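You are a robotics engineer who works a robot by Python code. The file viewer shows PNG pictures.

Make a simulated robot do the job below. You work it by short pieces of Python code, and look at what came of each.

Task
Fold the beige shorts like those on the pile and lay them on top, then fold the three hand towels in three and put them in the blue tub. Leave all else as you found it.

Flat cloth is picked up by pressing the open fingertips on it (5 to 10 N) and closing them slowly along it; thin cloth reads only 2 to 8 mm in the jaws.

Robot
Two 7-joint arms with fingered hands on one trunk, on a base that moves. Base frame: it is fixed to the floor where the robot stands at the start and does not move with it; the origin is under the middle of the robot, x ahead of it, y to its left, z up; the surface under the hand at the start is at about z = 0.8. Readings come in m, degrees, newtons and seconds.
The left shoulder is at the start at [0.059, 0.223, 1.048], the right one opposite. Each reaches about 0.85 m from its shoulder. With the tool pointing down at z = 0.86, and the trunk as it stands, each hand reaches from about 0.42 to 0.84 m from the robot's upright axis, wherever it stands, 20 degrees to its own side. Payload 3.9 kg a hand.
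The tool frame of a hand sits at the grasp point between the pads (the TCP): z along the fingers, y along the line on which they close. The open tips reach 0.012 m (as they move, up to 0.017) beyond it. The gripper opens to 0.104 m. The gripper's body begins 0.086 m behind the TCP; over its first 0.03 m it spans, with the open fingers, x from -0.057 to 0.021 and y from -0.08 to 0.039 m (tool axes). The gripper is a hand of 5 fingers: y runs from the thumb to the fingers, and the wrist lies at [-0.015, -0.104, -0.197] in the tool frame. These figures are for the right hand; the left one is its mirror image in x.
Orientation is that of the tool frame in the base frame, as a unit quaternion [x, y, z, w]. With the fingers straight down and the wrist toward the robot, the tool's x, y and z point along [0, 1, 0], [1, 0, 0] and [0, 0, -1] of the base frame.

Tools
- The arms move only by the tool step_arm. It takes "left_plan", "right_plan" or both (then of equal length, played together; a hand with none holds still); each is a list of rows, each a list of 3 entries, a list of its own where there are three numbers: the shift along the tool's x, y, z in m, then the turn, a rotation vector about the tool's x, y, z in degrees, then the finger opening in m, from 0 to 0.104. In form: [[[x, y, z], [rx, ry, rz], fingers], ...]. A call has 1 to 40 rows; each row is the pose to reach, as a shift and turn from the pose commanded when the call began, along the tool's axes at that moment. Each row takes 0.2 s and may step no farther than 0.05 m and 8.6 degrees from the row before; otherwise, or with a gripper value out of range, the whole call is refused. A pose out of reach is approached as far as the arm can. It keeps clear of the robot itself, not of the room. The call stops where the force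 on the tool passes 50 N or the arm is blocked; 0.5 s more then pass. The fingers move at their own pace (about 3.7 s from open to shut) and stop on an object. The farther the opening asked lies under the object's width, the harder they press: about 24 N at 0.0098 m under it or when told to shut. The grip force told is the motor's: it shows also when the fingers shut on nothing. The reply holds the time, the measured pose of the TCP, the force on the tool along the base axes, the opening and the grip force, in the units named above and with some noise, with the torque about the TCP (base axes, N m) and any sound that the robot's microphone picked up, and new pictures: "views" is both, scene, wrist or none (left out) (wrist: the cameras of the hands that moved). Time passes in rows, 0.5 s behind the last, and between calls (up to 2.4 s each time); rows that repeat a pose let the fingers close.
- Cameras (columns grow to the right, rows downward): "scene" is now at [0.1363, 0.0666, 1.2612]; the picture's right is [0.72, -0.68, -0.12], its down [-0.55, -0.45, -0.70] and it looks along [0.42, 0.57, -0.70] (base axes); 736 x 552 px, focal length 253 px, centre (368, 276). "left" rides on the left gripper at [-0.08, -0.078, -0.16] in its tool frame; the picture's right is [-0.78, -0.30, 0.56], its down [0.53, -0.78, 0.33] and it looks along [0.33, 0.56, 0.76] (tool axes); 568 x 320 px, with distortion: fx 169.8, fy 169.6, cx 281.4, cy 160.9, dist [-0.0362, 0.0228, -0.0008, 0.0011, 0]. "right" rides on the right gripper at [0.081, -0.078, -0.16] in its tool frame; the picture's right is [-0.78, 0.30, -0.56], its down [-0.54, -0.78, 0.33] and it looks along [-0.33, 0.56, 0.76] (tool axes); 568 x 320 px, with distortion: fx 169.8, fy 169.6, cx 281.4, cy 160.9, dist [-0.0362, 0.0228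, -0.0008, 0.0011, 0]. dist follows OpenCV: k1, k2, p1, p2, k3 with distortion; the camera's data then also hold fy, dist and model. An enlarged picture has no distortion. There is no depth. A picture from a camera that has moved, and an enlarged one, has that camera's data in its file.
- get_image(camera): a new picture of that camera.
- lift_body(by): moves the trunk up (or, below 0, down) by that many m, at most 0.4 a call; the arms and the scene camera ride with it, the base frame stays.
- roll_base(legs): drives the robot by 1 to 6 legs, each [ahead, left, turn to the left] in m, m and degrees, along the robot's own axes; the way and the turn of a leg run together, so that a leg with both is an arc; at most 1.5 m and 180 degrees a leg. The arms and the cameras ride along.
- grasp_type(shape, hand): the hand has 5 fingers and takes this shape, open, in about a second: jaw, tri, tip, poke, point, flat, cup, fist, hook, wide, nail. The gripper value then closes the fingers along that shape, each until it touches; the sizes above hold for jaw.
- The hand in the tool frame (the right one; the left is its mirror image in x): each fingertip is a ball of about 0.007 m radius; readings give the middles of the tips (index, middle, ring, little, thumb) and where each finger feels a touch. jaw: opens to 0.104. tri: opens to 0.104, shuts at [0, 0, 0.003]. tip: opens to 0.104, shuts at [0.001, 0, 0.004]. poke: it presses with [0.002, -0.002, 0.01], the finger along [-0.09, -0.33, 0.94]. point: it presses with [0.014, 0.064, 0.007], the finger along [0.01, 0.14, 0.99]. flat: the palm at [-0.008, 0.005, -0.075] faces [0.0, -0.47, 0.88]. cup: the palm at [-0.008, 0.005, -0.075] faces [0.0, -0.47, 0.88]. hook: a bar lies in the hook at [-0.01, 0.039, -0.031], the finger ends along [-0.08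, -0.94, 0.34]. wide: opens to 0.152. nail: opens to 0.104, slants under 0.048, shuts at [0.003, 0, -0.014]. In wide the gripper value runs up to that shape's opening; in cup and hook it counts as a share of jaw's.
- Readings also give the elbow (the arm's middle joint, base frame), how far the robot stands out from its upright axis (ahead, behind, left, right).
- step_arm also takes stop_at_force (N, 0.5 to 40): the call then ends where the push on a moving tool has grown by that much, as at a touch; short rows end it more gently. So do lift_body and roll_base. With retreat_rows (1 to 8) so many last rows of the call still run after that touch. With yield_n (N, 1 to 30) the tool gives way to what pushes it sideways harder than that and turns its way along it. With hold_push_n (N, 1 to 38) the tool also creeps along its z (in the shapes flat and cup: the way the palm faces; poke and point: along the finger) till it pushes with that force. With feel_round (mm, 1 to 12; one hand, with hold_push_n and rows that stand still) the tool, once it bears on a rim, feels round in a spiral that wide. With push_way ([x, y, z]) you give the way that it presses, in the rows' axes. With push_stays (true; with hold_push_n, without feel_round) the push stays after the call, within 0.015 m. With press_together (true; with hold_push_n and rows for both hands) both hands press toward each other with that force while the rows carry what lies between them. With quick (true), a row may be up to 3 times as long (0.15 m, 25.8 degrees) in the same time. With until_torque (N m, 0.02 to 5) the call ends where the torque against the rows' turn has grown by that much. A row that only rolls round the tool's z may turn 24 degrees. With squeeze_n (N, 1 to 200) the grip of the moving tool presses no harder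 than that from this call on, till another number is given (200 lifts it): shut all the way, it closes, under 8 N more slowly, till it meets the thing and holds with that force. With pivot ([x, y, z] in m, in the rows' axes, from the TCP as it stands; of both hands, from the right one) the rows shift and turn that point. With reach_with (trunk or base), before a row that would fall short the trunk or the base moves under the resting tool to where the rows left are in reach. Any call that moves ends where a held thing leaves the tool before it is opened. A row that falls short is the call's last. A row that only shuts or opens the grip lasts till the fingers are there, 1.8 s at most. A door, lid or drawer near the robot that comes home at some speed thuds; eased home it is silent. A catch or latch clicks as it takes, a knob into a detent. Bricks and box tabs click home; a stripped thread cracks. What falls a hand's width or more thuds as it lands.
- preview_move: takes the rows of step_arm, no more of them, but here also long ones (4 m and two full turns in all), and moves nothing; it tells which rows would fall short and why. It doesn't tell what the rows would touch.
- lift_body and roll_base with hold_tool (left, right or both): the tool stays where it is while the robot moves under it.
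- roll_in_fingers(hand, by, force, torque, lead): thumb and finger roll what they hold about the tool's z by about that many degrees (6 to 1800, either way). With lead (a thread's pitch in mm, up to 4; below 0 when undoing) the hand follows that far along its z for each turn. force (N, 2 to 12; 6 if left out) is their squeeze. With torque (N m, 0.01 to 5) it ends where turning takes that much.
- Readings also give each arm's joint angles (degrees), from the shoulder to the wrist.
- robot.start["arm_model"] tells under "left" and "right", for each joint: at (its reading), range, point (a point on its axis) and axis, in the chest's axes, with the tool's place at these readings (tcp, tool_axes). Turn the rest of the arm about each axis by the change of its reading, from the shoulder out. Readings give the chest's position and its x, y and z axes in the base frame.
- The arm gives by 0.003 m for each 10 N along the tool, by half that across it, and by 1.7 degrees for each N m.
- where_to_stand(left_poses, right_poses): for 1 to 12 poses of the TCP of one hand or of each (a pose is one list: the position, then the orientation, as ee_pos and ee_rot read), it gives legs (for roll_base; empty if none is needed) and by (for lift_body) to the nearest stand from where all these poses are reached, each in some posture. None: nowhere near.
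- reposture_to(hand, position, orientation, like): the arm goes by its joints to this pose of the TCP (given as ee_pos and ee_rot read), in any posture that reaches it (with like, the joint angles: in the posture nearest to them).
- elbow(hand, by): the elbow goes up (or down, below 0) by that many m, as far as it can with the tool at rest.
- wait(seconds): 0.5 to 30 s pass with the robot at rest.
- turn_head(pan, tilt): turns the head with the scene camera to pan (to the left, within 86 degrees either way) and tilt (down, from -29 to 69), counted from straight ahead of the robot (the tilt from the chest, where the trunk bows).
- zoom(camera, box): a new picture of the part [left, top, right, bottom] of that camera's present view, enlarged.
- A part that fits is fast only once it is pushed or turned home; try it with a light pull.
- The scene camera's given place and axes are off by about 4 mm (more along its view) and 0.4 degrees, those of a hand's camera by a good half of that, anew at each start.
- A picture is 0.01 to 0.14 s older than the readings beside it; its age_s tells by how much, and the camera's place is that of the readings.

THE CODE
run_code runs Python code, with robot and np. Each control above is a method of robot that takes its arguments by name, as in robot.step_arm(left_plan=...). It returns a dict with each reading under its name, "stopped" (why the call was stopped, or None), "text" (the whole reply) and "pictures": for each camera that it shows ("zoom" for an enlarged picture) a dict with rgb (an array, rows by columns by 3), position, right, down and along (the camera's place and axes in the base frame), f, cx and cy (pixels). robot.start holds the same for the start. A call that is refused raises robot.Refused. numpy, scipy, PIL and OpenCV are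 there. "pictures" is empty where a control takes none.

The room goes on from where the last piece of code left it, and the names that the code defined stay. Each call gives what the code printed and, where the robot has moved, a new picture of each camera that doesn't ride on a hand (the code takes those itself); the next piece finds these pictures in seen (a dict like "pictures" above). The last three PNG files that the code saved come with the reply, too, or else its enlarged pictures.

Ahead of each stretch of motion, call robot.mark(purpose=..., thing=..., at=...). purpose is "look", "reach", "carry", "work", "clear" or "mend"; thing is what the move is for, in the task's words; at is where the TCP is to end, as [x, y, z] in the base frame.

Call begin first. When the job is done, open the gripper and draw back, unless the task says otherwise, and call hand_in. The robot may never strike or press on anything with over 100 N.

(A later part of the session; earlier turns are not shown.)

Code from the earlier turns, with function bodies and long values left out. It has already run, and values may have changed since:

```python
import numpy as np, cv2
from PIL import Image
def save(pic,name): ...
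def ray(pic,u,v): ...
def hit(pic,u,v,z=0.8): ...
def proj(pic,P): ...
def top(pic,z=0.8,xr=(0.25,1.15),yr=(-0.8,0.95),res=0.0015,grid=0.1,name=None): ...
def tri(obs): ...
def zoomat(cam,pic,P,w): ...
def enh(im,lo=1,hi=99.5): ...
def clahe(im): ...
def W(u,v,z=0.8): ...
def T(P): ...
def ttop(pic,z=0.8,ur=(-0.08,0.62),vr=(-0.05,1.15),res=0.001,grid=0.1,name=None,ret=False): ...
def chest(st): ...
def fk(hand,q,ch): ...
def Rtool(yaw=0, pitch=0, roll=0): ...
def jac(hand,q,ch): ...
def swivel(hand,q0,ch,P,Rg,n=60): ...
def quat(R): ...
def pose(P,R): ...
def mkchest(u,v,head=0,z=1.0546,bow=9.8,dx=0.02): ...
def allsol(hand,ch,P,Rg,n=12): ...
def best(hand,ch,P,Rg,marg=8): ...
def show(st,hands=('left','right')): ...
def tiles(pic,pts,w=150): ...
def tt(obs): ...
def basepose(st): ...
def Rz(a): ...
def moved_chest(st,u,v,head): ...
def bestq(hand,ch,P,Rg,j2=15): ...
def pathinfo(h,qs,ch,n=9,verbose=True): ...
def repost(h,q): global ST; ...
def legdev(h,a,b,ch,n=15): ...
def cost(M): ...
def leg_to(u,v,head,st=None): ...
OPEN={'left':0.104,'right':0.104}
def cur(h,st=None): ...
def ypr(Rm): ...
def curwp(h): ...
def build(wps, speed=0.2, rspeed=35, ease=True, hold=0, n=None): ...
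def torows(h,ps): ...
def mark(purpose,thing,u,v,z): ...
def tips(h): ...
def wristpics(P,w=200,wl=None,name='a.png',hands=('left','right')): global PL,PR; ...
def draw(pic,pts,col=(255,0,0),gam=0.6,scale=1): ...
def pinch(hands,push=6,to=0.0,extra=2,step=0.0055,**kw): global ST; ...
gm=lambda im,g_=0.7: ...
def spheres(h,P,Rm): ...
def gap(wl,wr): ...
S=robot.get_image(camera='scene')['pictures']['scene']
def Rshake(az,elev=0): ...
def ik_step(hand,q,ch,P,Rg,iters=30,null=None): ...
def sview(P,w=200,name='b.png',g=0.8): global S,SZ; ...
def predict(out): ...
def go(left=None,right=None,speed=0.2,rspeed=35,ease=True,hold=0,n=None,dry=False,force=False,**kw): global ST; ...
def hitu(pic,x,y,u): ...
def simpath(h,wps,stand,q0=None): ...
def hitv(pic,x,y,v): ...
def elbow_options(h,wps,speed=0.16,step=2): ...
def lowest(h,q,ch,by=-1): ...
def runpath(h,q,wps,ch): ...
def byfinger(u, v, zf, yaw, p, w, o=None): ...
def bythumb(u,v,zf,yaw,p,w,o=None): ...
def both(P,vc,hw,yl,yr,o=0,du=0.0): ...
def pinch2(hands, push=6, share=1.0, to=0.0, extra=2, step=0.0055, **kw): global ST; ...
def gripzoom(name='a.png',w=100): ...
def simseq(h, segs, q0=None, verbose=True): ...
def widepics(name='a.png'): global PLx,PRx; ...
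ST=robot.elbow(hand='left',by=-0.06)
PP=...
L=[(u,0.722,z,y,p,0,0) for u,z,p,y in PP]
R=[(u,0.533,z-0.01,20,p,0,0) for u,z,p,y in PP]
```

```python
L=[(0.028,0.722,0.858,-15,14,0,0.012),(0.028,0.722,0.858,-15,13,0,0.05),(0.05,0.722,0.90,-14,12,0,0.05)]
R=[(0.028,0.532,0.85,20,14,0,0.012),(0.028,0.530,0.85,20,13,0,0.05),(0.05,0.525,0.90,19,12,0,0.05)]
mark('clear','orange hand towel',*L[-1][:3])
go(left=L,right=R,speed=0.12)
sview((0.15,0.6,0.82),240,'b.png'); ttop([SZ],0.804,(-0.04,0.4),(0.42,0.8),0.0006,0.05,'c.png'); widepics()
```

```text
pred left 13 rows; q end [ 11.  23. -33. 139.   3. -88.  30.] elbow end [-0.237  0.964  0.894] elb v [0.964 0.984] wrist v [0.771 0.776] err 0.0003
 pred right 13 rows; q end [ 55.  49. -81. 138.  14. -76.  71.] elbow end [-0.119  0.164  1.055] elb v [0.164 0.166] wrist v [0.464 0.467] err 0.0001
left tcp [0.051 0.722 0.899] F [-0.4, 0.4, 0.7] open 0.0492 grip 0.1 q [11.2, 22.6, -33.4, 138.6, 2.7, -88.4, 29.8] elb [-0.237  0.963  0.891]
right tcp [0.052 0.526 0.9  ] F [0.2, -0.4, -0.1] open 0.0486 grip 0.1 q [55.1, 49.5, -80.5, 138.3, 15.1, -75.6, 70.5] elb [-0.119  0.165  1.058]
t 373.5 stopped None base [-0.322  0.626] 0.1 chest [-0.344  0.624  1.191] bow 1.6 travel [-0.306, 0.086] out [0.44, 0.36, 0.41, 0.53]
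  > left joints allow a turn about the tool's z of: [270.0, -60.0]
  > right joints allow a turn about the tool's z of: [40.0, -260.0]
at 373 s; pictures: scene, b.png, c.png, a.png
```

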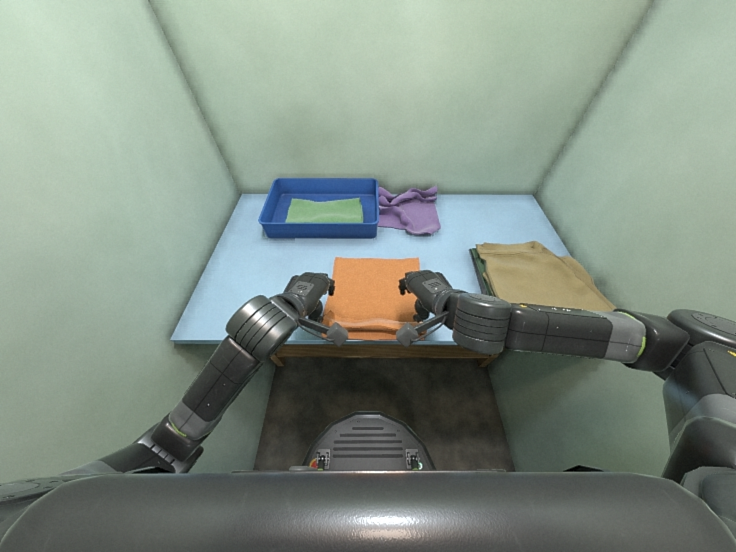

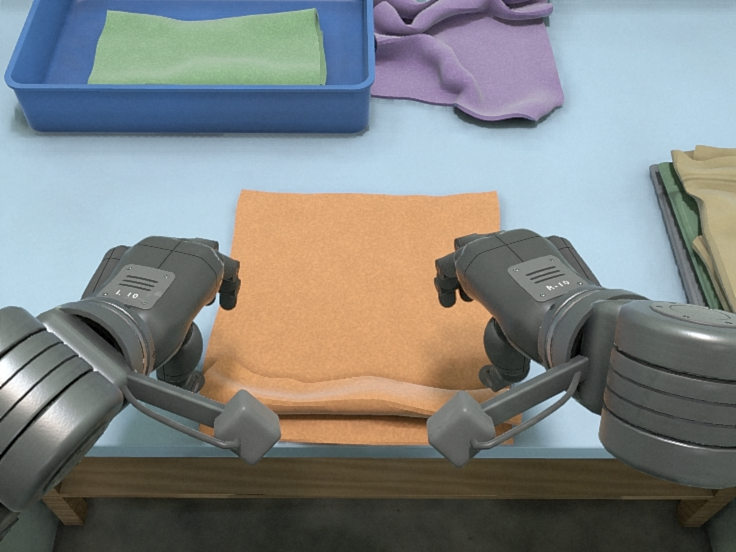

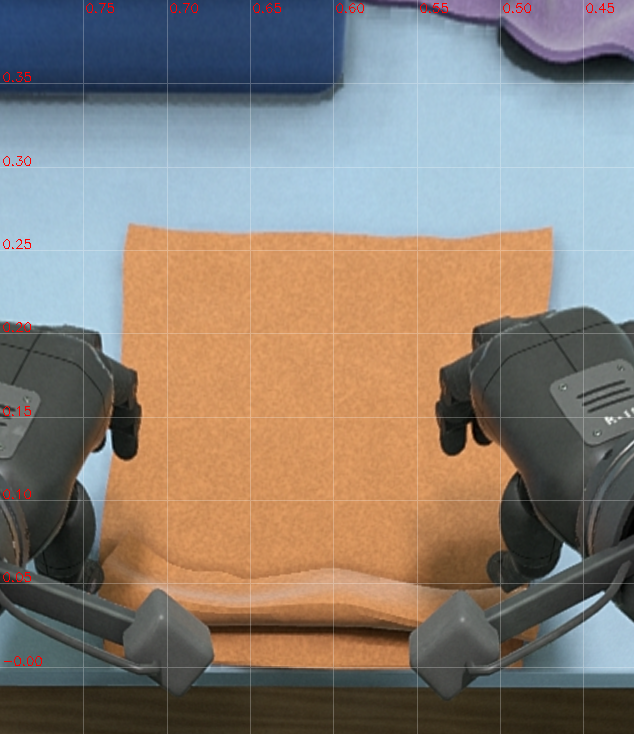

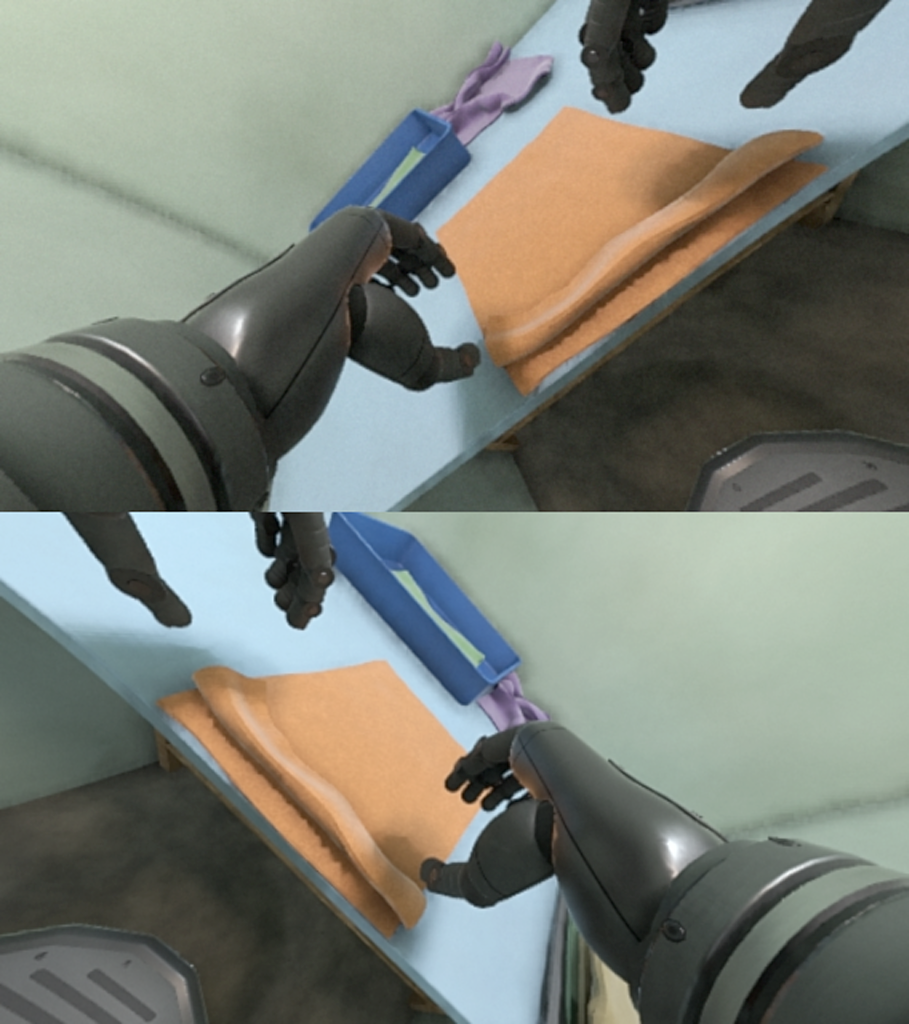

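```python
L=[(0.115,0.71,0.875,-13,3,0,0.04),(0.139,0.708,0.829,-13,-1,0,0.036)]
R=[(0.115,0.506,0.875,14,3,0,0.04),(0.137,0.502,0.829,13,-1,0,0.036)]
print(gap(L[-1],R[-1]))
mark('reach','orange hand towel',0.139,0.708,0.815)
go(left=L,right=R,speed=0.14)
go(left=[(0.139,0.708,0.807,-13,-1,0,0.036)],right=[(0.137,0.502,0.807,13,-1,0,0.036)],speed=0.03,ease=False,stop_at_force=4)
print(tips('left'),tips('right'))
mark('work','orange hand towel',0.139,0.708,0.815)
pinch2(('left','right'),push=7,share=0.0)
gripzoom(w=150); sview((0.14,0.6,0.82),240,'b.png');
```

```text
0.012
 pred left 6 rows; q end [ 24.  15. -33. 109.  11. -86.  25.] elbow end [-0.169  0.921  0.902] elb v [0.921 0.953] wrist v [0.745 0.766] err 0.0002
 pred right 6 rows; q end [ 58.  42. -80. 112.  31. -68.  62.] elbow end [-0.089  0.192  1.053] elb v [0.166 0.192] wrist v [0.464 0.465] err 0.0002
left tcp [0.139 0.708 0.83 ] F [-0.4, 0.4, 0.7] open 0.0369 grip 0.0 q [23.8, 14.6, -32.7, 109.6, 11.3, -86.4, 24.7] elb [-0.167  0.92   0.9  ]
right tcp [0.136 0.501 0.829] F [0.1, 0.1, -0.2] open 0.0357 grip 0.0 q [58.4, 43.0, -79.8, 112.1, 31.9, -67.8, 61.8] elb [-0.09   0.192  1.054]
t 375.9 stopped None base [-0.322  0.626] 0.1 chest [-0.343  0.624  1.19 ] bow 1.7 travel [-0.306, 0.086] out [0.53, 0.36, 0.36, 0.5]
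  > left joints allow a turn about the tool's z of: [210.0, -70.0]
  > right joints allow a turn about the tool's z of: [120.0, -210.0]
 pred left 4 rows; q end [ 22.  15. -33. 107.  10. -82.  25.] elbow end [-0.178  0.92   0.897] elb v [0.919 0.92 ] wrist v [0.745 0.745] err 0.0001
 pred right 4 rows; q end [ 56.  42. -81. 110.  29. -65.  62.] elbow end [-0.091  0.195  1.043] elb v [0.192 0.195] wrist v [0.464 0.465] err 0.0001
left tcp [0.138 0.708 0.816] F [-0.6, 0.8, 3.3] open 0.0351 grip 0.1 q [22.2, 14.9, -33.2, 108.7, 10.1, -83.4, 24.8] elb [-0.175  0.921  0.897]
right tcp [0.136 0.502 0.815] F [0.2, -0.1, 1.5] open 0.036 grip 0.1 q [56.8, 42.3, -80.1, 110.7, 30.0, -66.4, 62.0] elb [-0.092  0.196  1.047]
t 377.5 stopped stopped in row 4 (left hand): the force on the tool changed by as much as was asked; the commanded pose now lies on the row's line, as far along as the tool got base [-0.322  0.626] 0.1 chest [-0.343  0.624  1.19 ] bow 1.7 travel [-0.305, 0.086] out [0.52, 0.36, 0.37, 0.5]
  > left joints allow a turn about the tool's z of: [210.0, -70.0]
  > right joints allow a turn about the tool's z of: [120.0, -210.0]
  > stopped in row 4 (left hand): the force on the tool changed by as much as was asked; the commanded pose now lies on the row's line, as far along as the tool got
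[[0.161 0.696 0.811]
 [0.166 0.713 0.812]
 [0.171 0.728 0.815]
 [0.175 0.743 0.827]
 [0.113 0.713 0.813]] [[0.158 0.514 0.811]
 [0.163 0.497 0.81 ]
 [0.168 0.481 0.814]
 [0.173 0.467 0.826]
 [0.111 0.496 0.813]]
left tcp [0.138 0.707 0.813] F [0.6, 0.0, 4.8] open 0.0051 grip 23.6 q [22.0, 14.9, -33.3, 108.3, 10.0, -82.8, 24.8] elb [-0.176  0.921  0.896]
right tcp [0.137 0.503 0.812] F [0.4, 0.7, 8.0] open 0.0102 grip 24.4 q [56.3, 42.2, -80.1, 110.3, 29.1, -65.6, 62.1] elb [-0.092  0.196  1.045]
t 381.0 stopped None base [-0.322  0.626] 0.1 chest [-0.343  0.624  1.19 ] bow 1.6 travel [-0.305, 0.086] out [0.52, 0.36, 0.37, 0.5]
  > left joints allow a turn about the tool's z of: [210.0, -70.0]
  > right joints allow a turn about the tool's z of: [120.0, -210.0]
at 381 s; pictures: scene, a.png, b.png
```

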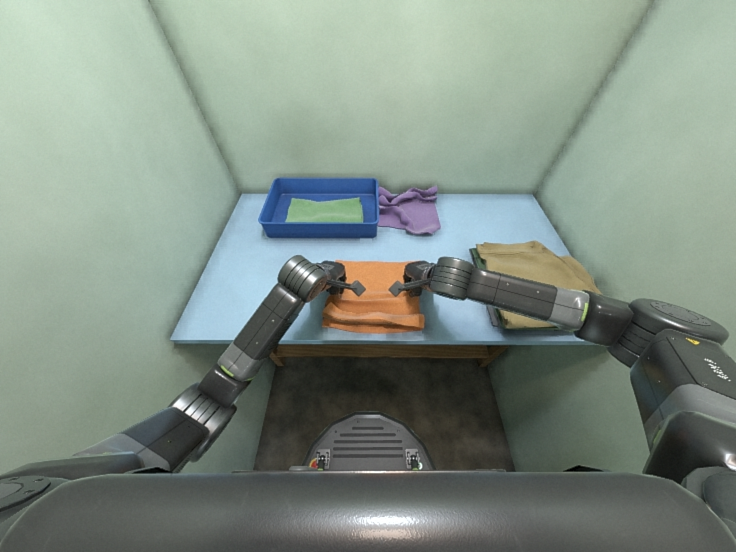

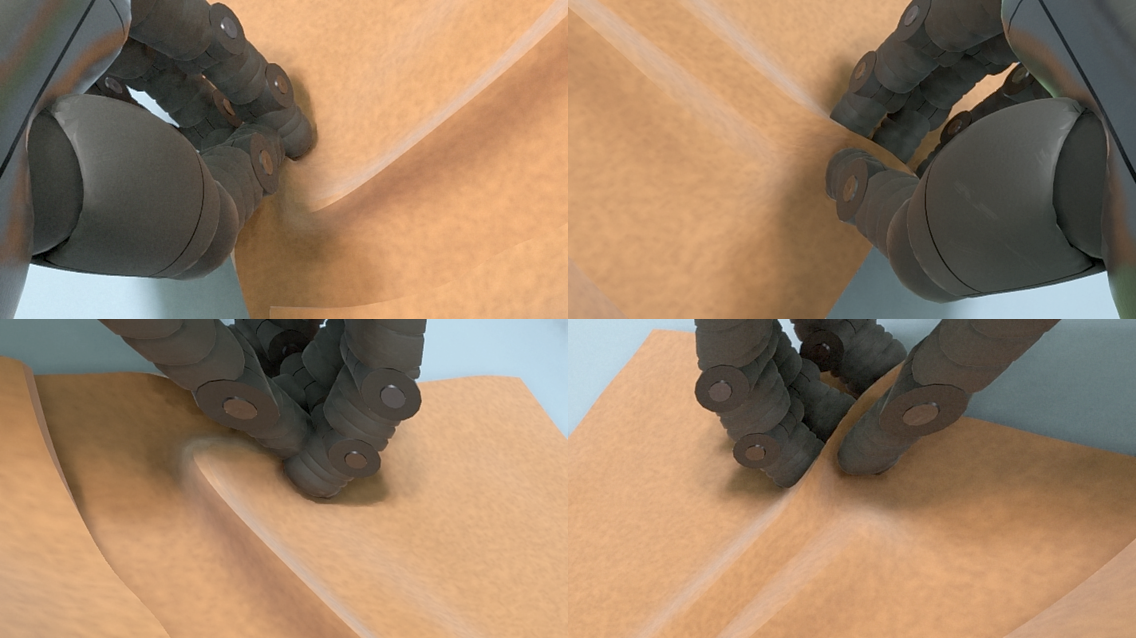

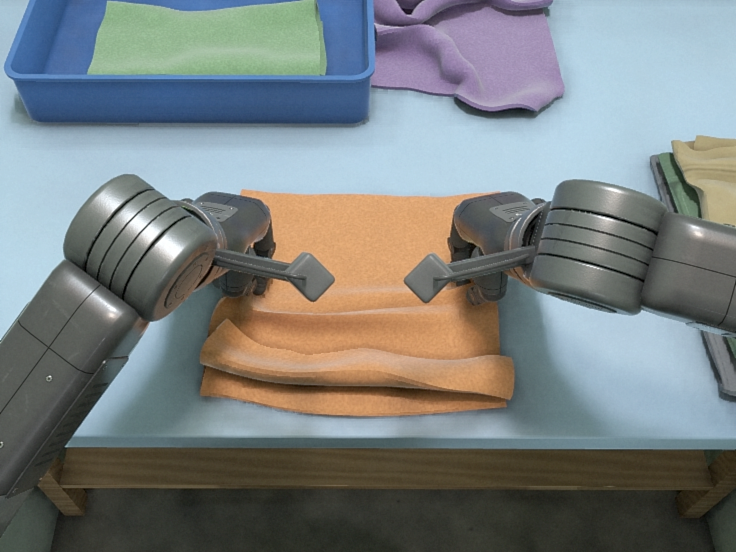

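```python
print(tips('left'),tips('right'))
print([l for l in ST['text'].split('\n') if 'touch' in l or 'finger' in l])
pl=robot.get_image(camera='left')['pictures']['left']; pr=robot.get_image(camera='right')['pictures']['right']
a=zoomat('left',pl,cur('left')[0],95)['rgb']; b=zoomat('right',pr,cur('left')[0],95)['rgb']
Image.fromarray(gm(np.hstack([a,b]),0.6)).save('a.png')
z=zoomat('scene',S,W(0.12,0.71,0.815),60); Image.fromarray(gm(z['rgb'],0.7)).save('b.png')
ttop([SZ],0.808,(-0.04,0.3),(0.44,0.78),0.0005,0.05,'c.png');
```

```text
[[0.143 0.698 0.81 ]
 [0.147 0.717 0.812]
 [0.151 0.733 0.813]
 [0.156 0.748 0.825]
 [0.145 0.704 0.817]] [[0.148 0.511 0.809]
 [0.152 0.495 0.809]
 [0.153 0.478 0.811]
 [0.157 0.463 0.824]
 [0.134 0.503 0.813]]
['left_fingertips: [[-0.0079, 0.007, 0.0033], [0.0118, 0.0057, 0.001], [0.0278, 0.0064, 0.0], [0.0438, 0.0079, -0.012], [-0.0014, 0.0065, -0.0041]]', 'right_fingertips: [[0.0056, 0.0124, 0.0033], [-0.0104, 0.012, 0.0032], [-0.0276, 0.0092, 0.0014], [-0.0432, 0.0096, -0.0122], [0.0013, -0.0033, -0.0001]]']
at 381 s; pictures: a.png, b.png, c.png
```

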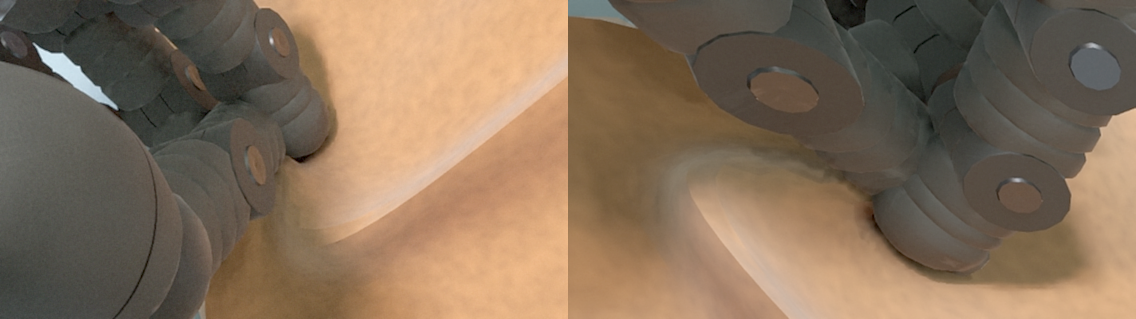

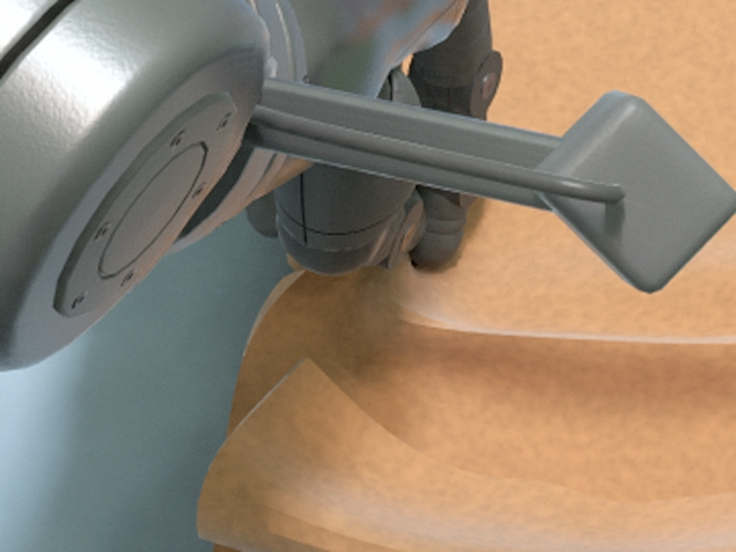

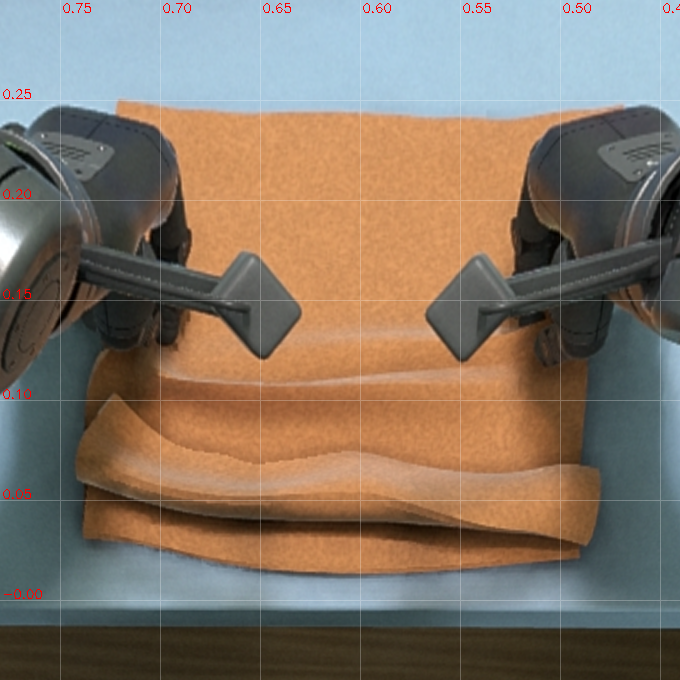

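```python
mark('mend','orange hand towel',0.128,0.709,0.84)
go(left=[(0.137,0.707,0.828,-13,-1,0,0.01),(0.128,0.709,0.84,-12,-2,0,0.04)],speed=0.06)
print(tips('left'))
pl=robot.get_image(camera='left')['pictures']['left']; pr=robot.get_image(camera='right')['pictures']['right']
A=zoomat('left',pl,W(0.125,0.71,0.815),140); B=zoomat('right',pr,W(0.125,0.71,0.815),140)
Image.fromarray(gm(np.hstack([A['rgb'],B['rgb']]),0.7)).save('a.png')
sview((0.12,0.70,0.815),80,'b.png')
Image.fromarray(gm(np.hstack([ttop([A],0.812,(0.05,0.2),(0.65,0.77),0.00025,0.02),ttop([B],0.812,(0.05,0.2),(0.65,0.77),0.00025,0.02)]),0.8)).save('c.png')
```

```text
pred left 9 rows; q end [ 24.  15. -32. 112.  11. -90.  26.] elbow end [-0.169  0.918  0.9  ] elb v [0.918 0.92 ] wrist v [0.744 0.745] err 0.0001
left tcp [0.128 0.709 0.838] F [-0.6, 0.6, 0.8] open 0.0381 grip 0.1 q [23.6, 14.3, -32.6, 112.1, 10.7, -90.1, 25.6] elb [-0.168  0.918  0.899]
t 384.1 stopped None base [-0.322  0.626] 0.1 chest [-0.343  0.624  1.19 ] bow 1.6 travel [-0.305, 0.086] out [0.52, 0.36, 0.36, 0.5]
  > left joints allow a turn about the tool's z of: [210.0, -60.0]
[[0.153 0.699 0.833]
 [0.156 0.715 0.833]
 [0.161 0.731 0.836]
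 [0.167 0.744 0.849]
 [0.101 0.715 0.837]]
at 384 s; pictures: scene, a.png, b.png, c.png
```

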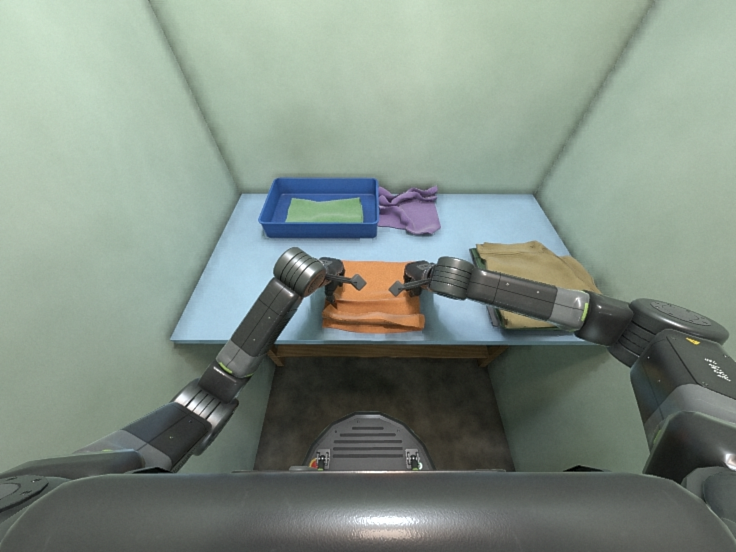

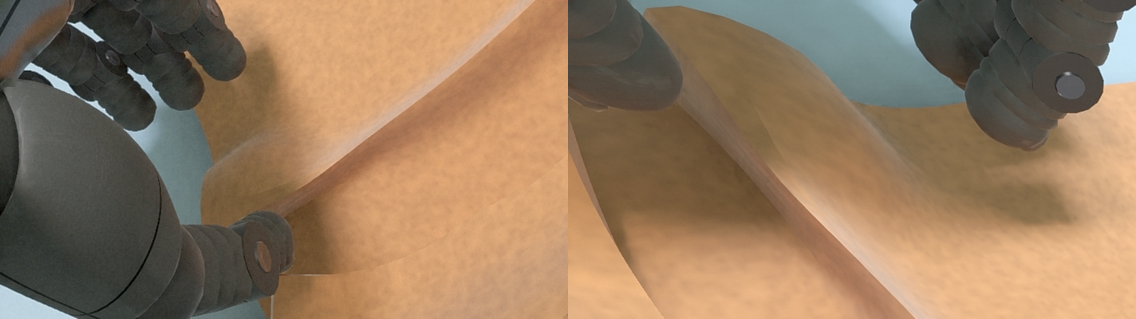

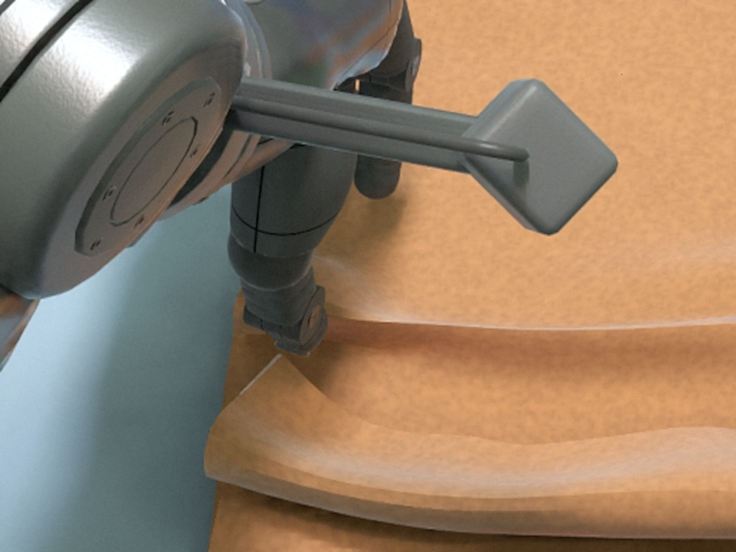

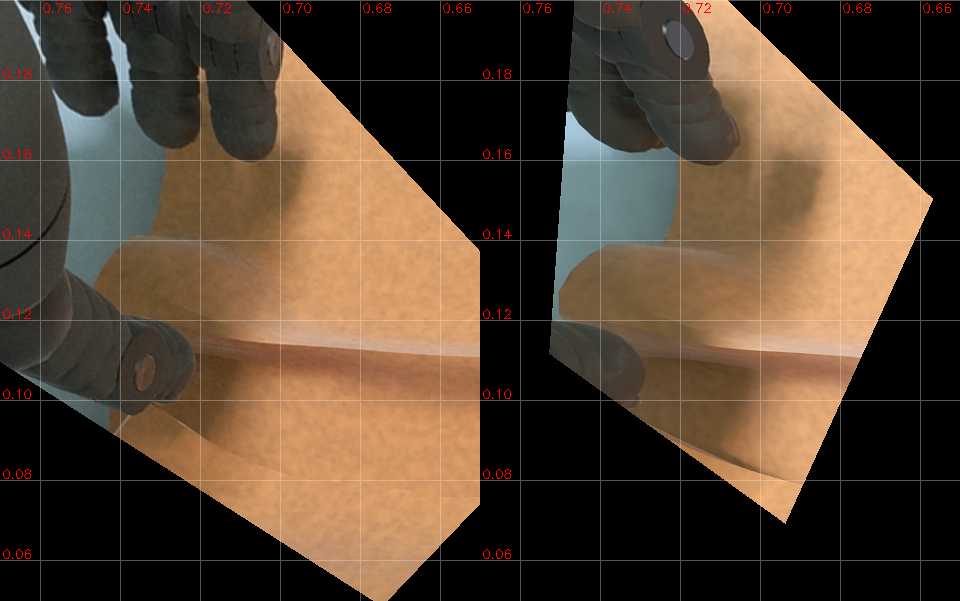

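```python
show(ST,('left','right'))
mark('mend','orange hand towel',0.137,0.709,0.814)
go(left=[byfinger(0.154,0.706,0.8125,-12,-7,0.042),byfinger(0.153,0.706,0.8105,-12,-6,0.028),byfinger(0.152,0.706,0.8105,-12,-1,0.018)],speed=0.04,rspeed=20,ease=False)
print(tips('left'))
gripzoom(w=130)
```

```text
left tcp [0.128 0.709 0.838] F [-0.6, 0.6, 0.8] open 0.0381 grip 0.1 q [23.6, 14.3, -32.6, 112.1, 10.7, -90.1, 25.6] elb [-0.168  0.918  0.899]
right tcp [0.138 0.503 0.813] F [0.2, 0.9, 8.8] open 0.0072 grip 23.7 q [56.3, 42.3, -80.0, 110.3, 29.2, -65.7, 62.1] elb [-0.092  0.196  1.045]
t 384.1 stopped None base [-0.322  0.626] 0.1 chest [-0.343  0.624  1.19 ] bow 1.6 travel [-0.305, 0.086] out [0.52, 0.36, 0.36, 0.5]
  > left joints allow a turn about the tool's z of: [210.0, -60.0]
 pred left 7 rows; q end [ 22.  15. -33. 109.  10. -84.  25.] elbow end [-0.179  0.919  0.896] elb v [0.913 0.919] wrist v [0.743 0.745] err 0.0002
left tcp [0.136 0.709 0.815] F [-0.6, 0.3, 1.3] open 0.0174 grip 9.7 q [22.0, 14.6, -33.1, 108.9, 9.4, -84.4, 25.3] elb [-0.177  0.92   0.896]
t 386.0 stopped None base [-0.322  0.626] 0.1 chest [-0.344  0.624  1.19 ] bow 1.6 travel [-0.305, 0.086] out [0.52, 0.36, 0.36, 0.5]
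  > left joints allow a turn about the tool's z of: [210.0, -70.0]
[[0.148 0.701 0.812]
 [0.153 0.717 0.813]
 [0.155 0.734 0.815]
 [0.16  0.747 0.827]
 [0.133 0.707 0.818]]
at 386 s; pictures: scene, a.png
```

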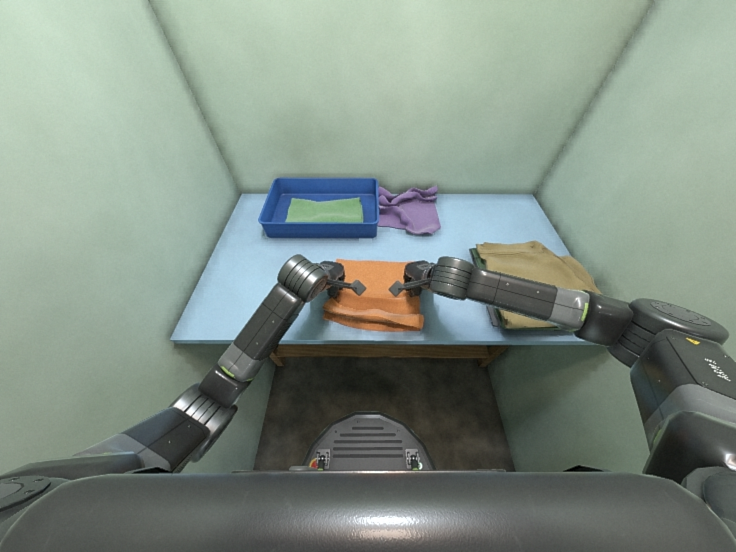

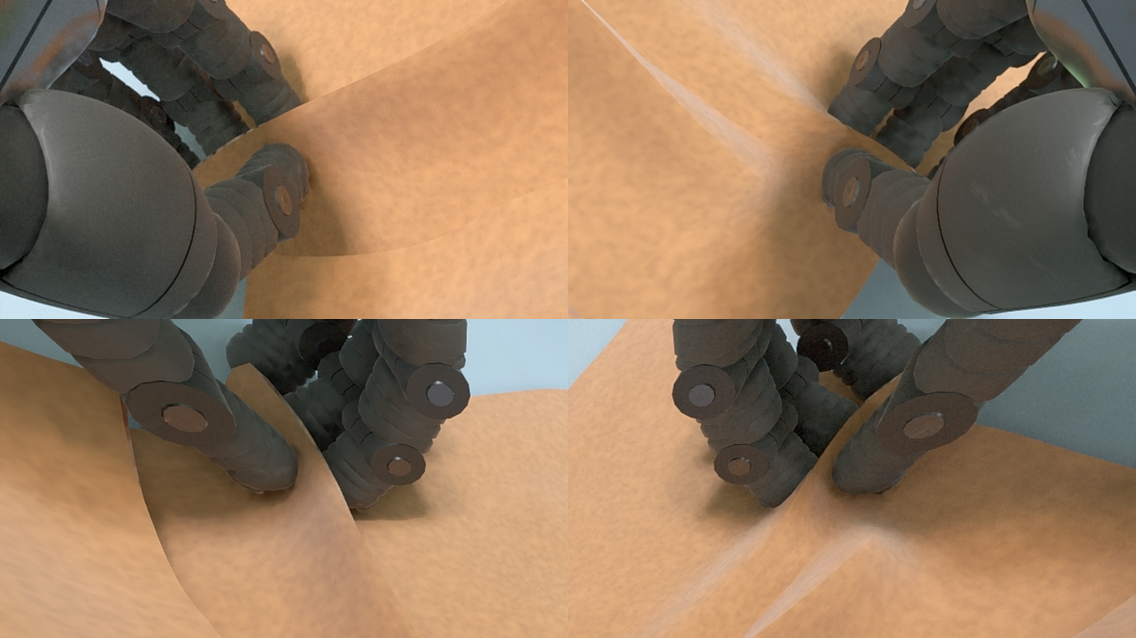

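```python
mark('mend','orange hand towel',0.128,0.71,0.814)
go(left=[(0.133,0.709,0.8135,-12,2,0,0.028),(0.128,0.710,0.8138,-12,2.5,0,0.056)],speed=0.03,ease=False,hold=1)
print(tips('left'))
gripzoom(w=150); sview((0.14,0.6,0.82),240,'b.png'); ttop([SZ],0.806,(-0.04,0.3),(0.44,0.78),0.0005,0.05,'c.png');
```

```text
pred left 8 rows; q end [ 19.  16. -33. 112.   7. -80.  26.] elbow end [-0.196  0.926  0.891] elb v [0.922 0.926] wrist v [0.746 0.748] err 0.0001
left tcp [0.128 0.711 0.815] F [-0.1, 0.2, 4.5] open 0.0378 grip 1.0 q [18.6, 16.0, -33.4, 112.4, 6.4, -81.0, 26.5] elb [-0.195  0.927  0.891]
t 388.9 stopped None base [-0.322  0.626] 0.1 chest [-0.344  0.624  1.19 ] bow 1.6 travel [-0.305, 0.086] out [0.52, 0.36, 0.37, 0.5]
  > left joints allow a turn about the tool's z of: [220.0, -60.0]
[[0.15  0.701 0.812]
 [0.155 0.716 0.813]
 [0.153 0.734 0.815]
 [0.158 0.747 0.828]
 [0.1   0.717 0.811]]
at 389 s; pictures: scene, a.png, b.png, c.png
```

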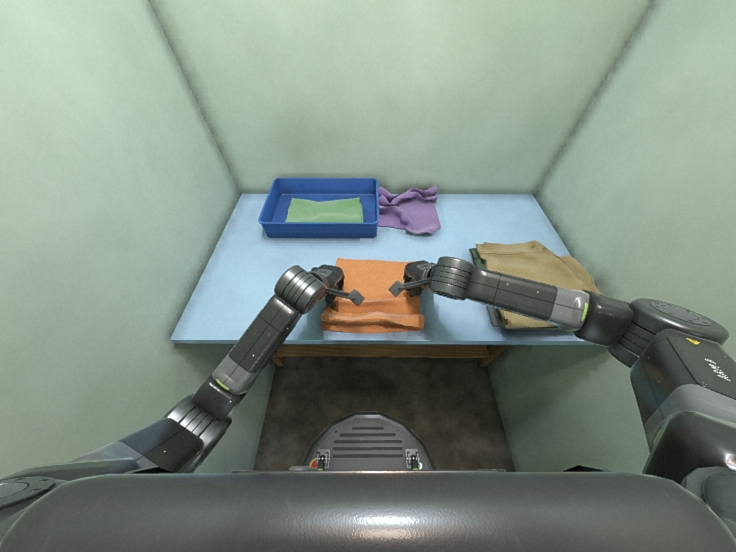

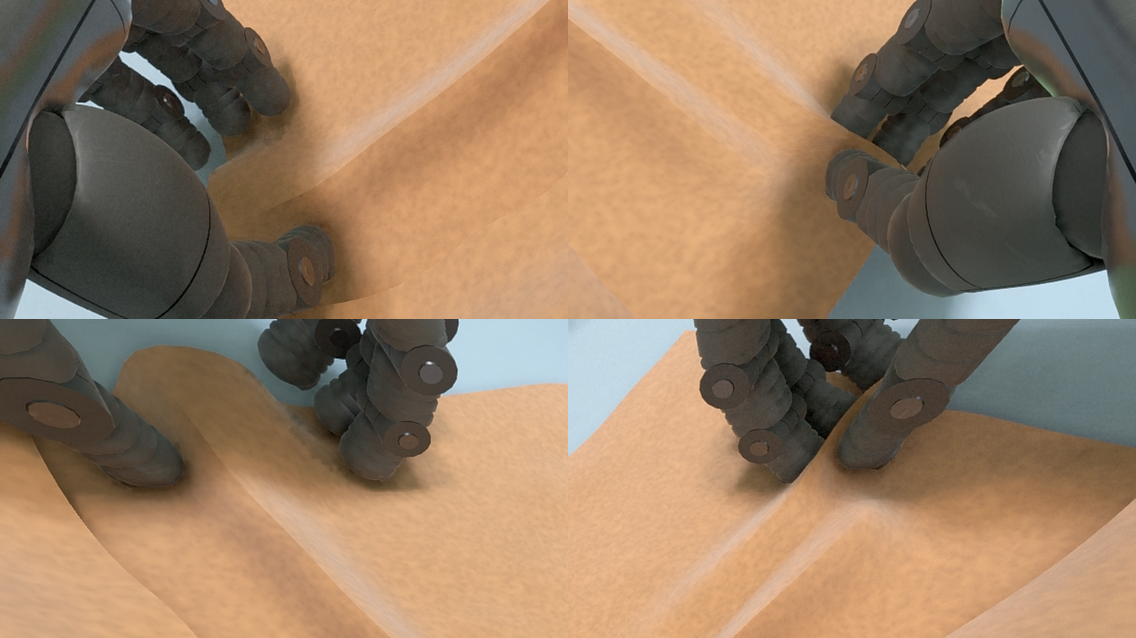

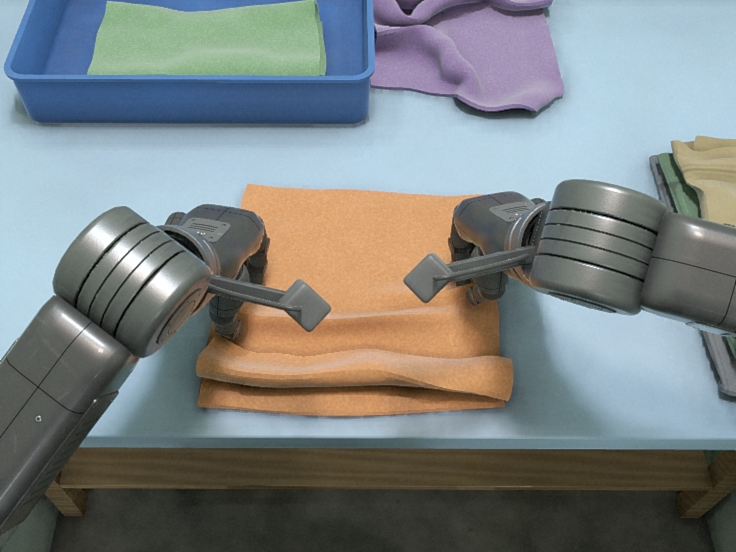

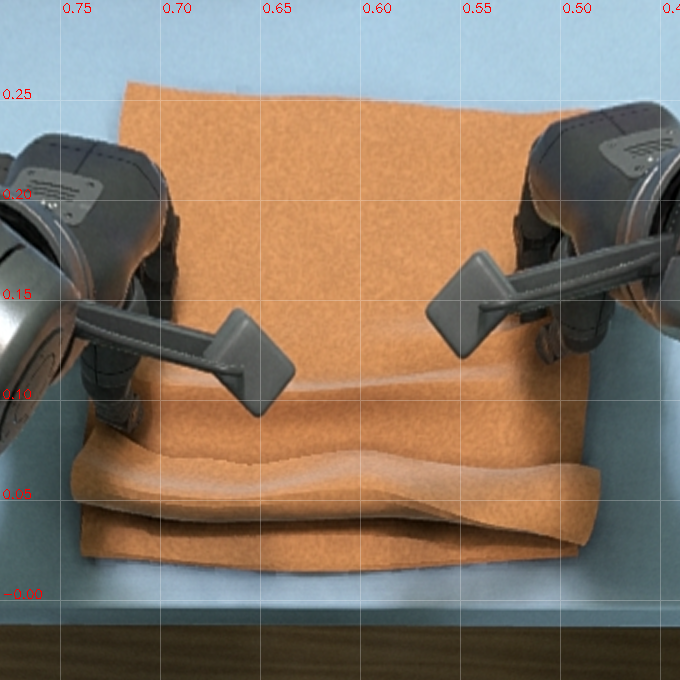

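```python
r=robot.get_image(camera='left'); print(r['text'][:600])
pl=r['pictures']['left']; pr=robot.get_image(camera='right')['pictures']['right']
A=zoomat('left',pl,W(0.125,0.71,0.815),140); B=zoomat('right',pr,W(0.125,0.71,0.815),140)
Image.fromarray(gm(np.hstack([A['rgb'],B['rgb']]),0.7)).save('a.png')
Image.fromarray(gm(np.hstack([ttop([A],0.81,(0.05,0.2),(0.65,0.77),0.00025,0.02),ttop([B],0.81,(0.05,0.2),(0.65,0.77),0.00025,0.02)]),0.8)).save('c.png')
```

```text
taken
at 389 s; pictures: a.png, c.png
```

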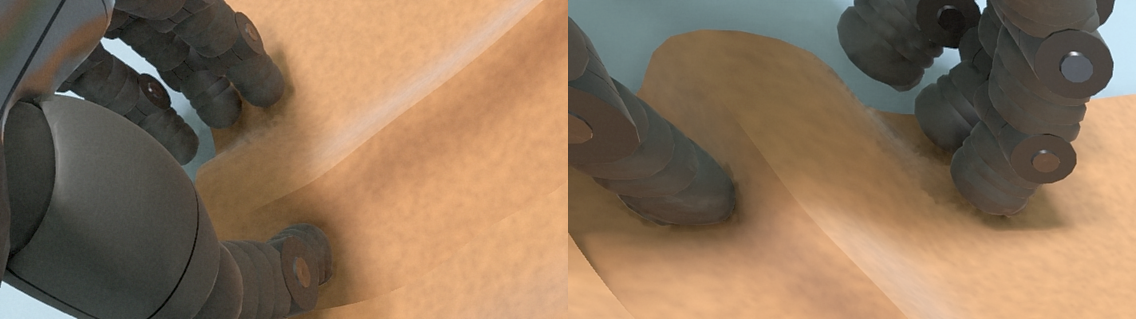

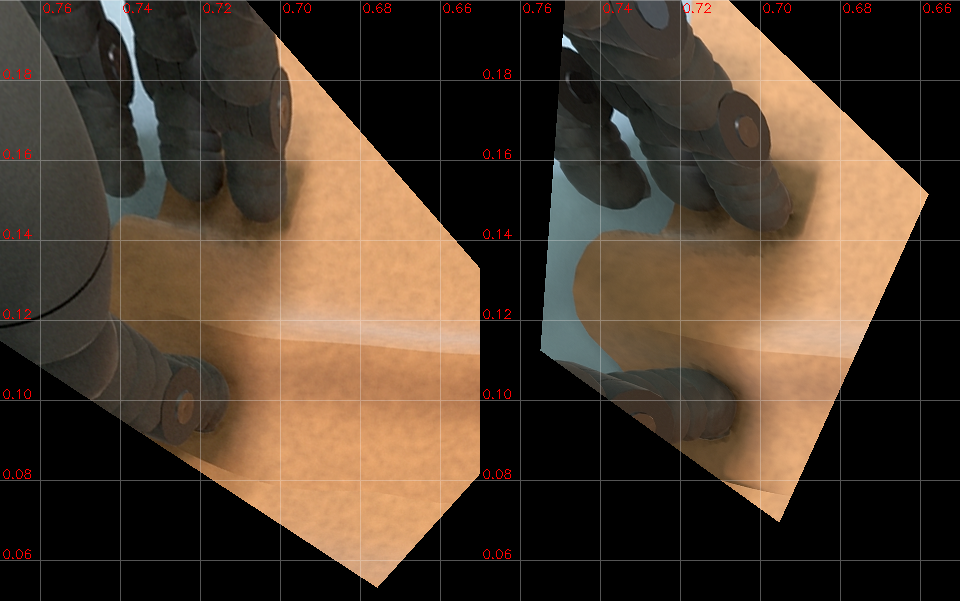

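```python
OPEN['left']=0.039
mark('mend','orange hand towel',0.137,0.709,0.814)
go(left=[byfinger(0.153,0.707,0.8125,-12,-16,0.036),byfinger(0.153,0.707,0.8125,-12,-18,0.026),byfinger(0.154,0.707,0.8108,-12,3,0.024)],speed=0.04,rspeed=30,ease=False,hold=1)
print(tips('left'))
gripzoom(w=130)
```

```text
pred left 11 rows; q end [ 19.  16. -33. 111.   7. -80.  26.] elbow end [-0.194  0.926  0.892] elb v [0.893 0.926] wrist v [0.734 0.75 ] err 0.0003
left tcp [0.134 0.711 0.814] F [0.1, 0.4, 3.8] open 0.0171 grip 0.5 q [20.6, 18.5, -35.9, 111.4, 7.9, -79.1, 29.6] elb [-0.186  0.94   0.898]
t 391.6 stopped None base [-0.322  0.626] 0.1 chest [-0.344  0.624  1.191] bow 1.6 travel [-0.305, 0.086] out [0.52, 0.36, 0.39, 0.5]
  > left joints allow a turn about the tool's z of: [220.0, -70.0]
[[0.145 0.702 0.812]
 [0.152 0.719 0.811]
 [0.15  0.736 0.815]
 [0.155 0.75  0.827]
 [0.122 0.714 0.811]]
at 392 s; pictures: scene, a.png
```

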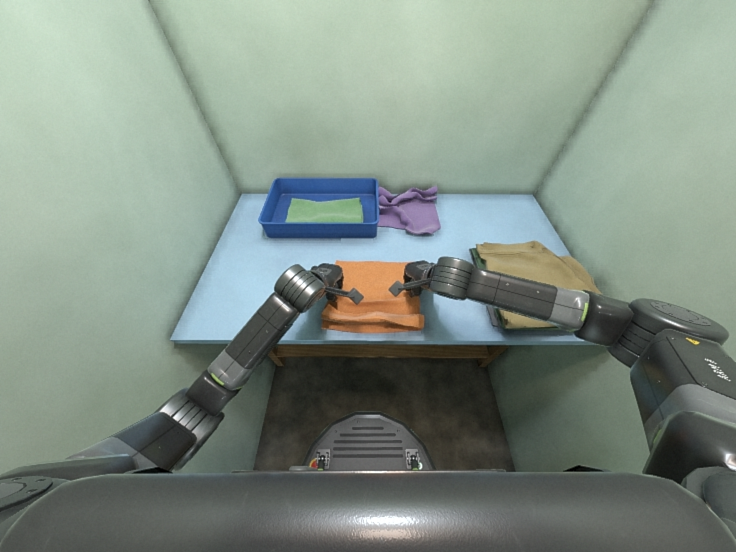

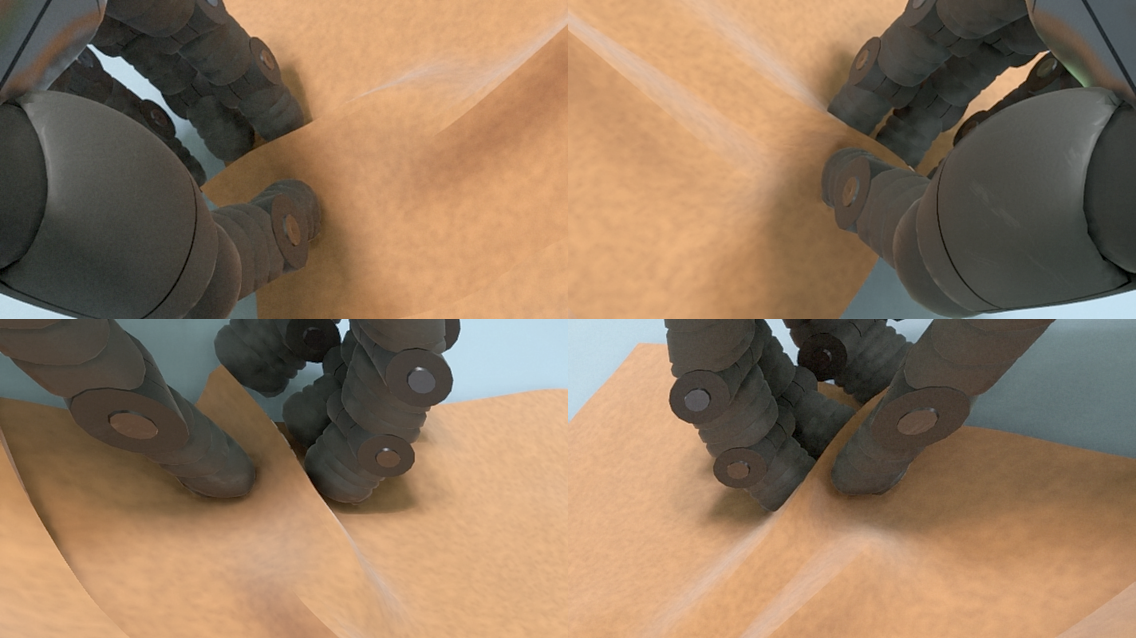

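```python
OPEN['left']=0.019
pinch2(('left',),push=6,share=0.0,extra=3)
print(tips('left'))
gripzoom(w=130)
```

```text
left tcp [0.135 0.71  0.814] F [-0.5, 0.8, 5.1] open 0.003 grip 24.1 q [20.6, 18.4, -36.0, 111.2, 7.8, -78.9, 29.6] elb [-0.187  0.939  0.898]
t 394.2 stopped None base [-0.322  0.626] 0.1 chest [-0.344  0.624  1.191] bow 1.6 travel [-0.305, 0.086] out [0.52, 0.36, 0.39, 0.5]
  > left joints allow a turn about the tool's z of: [220.0, -70.0]
[[0.141 0.699 0.81 ]
 [0.145 0.72  0.812]
 [0.144 0.737 0.814]
 [0.149 0.75  0.826]
 [0.131 0.712 0.812]]
at 394 s; pictures: scene, a.png
```

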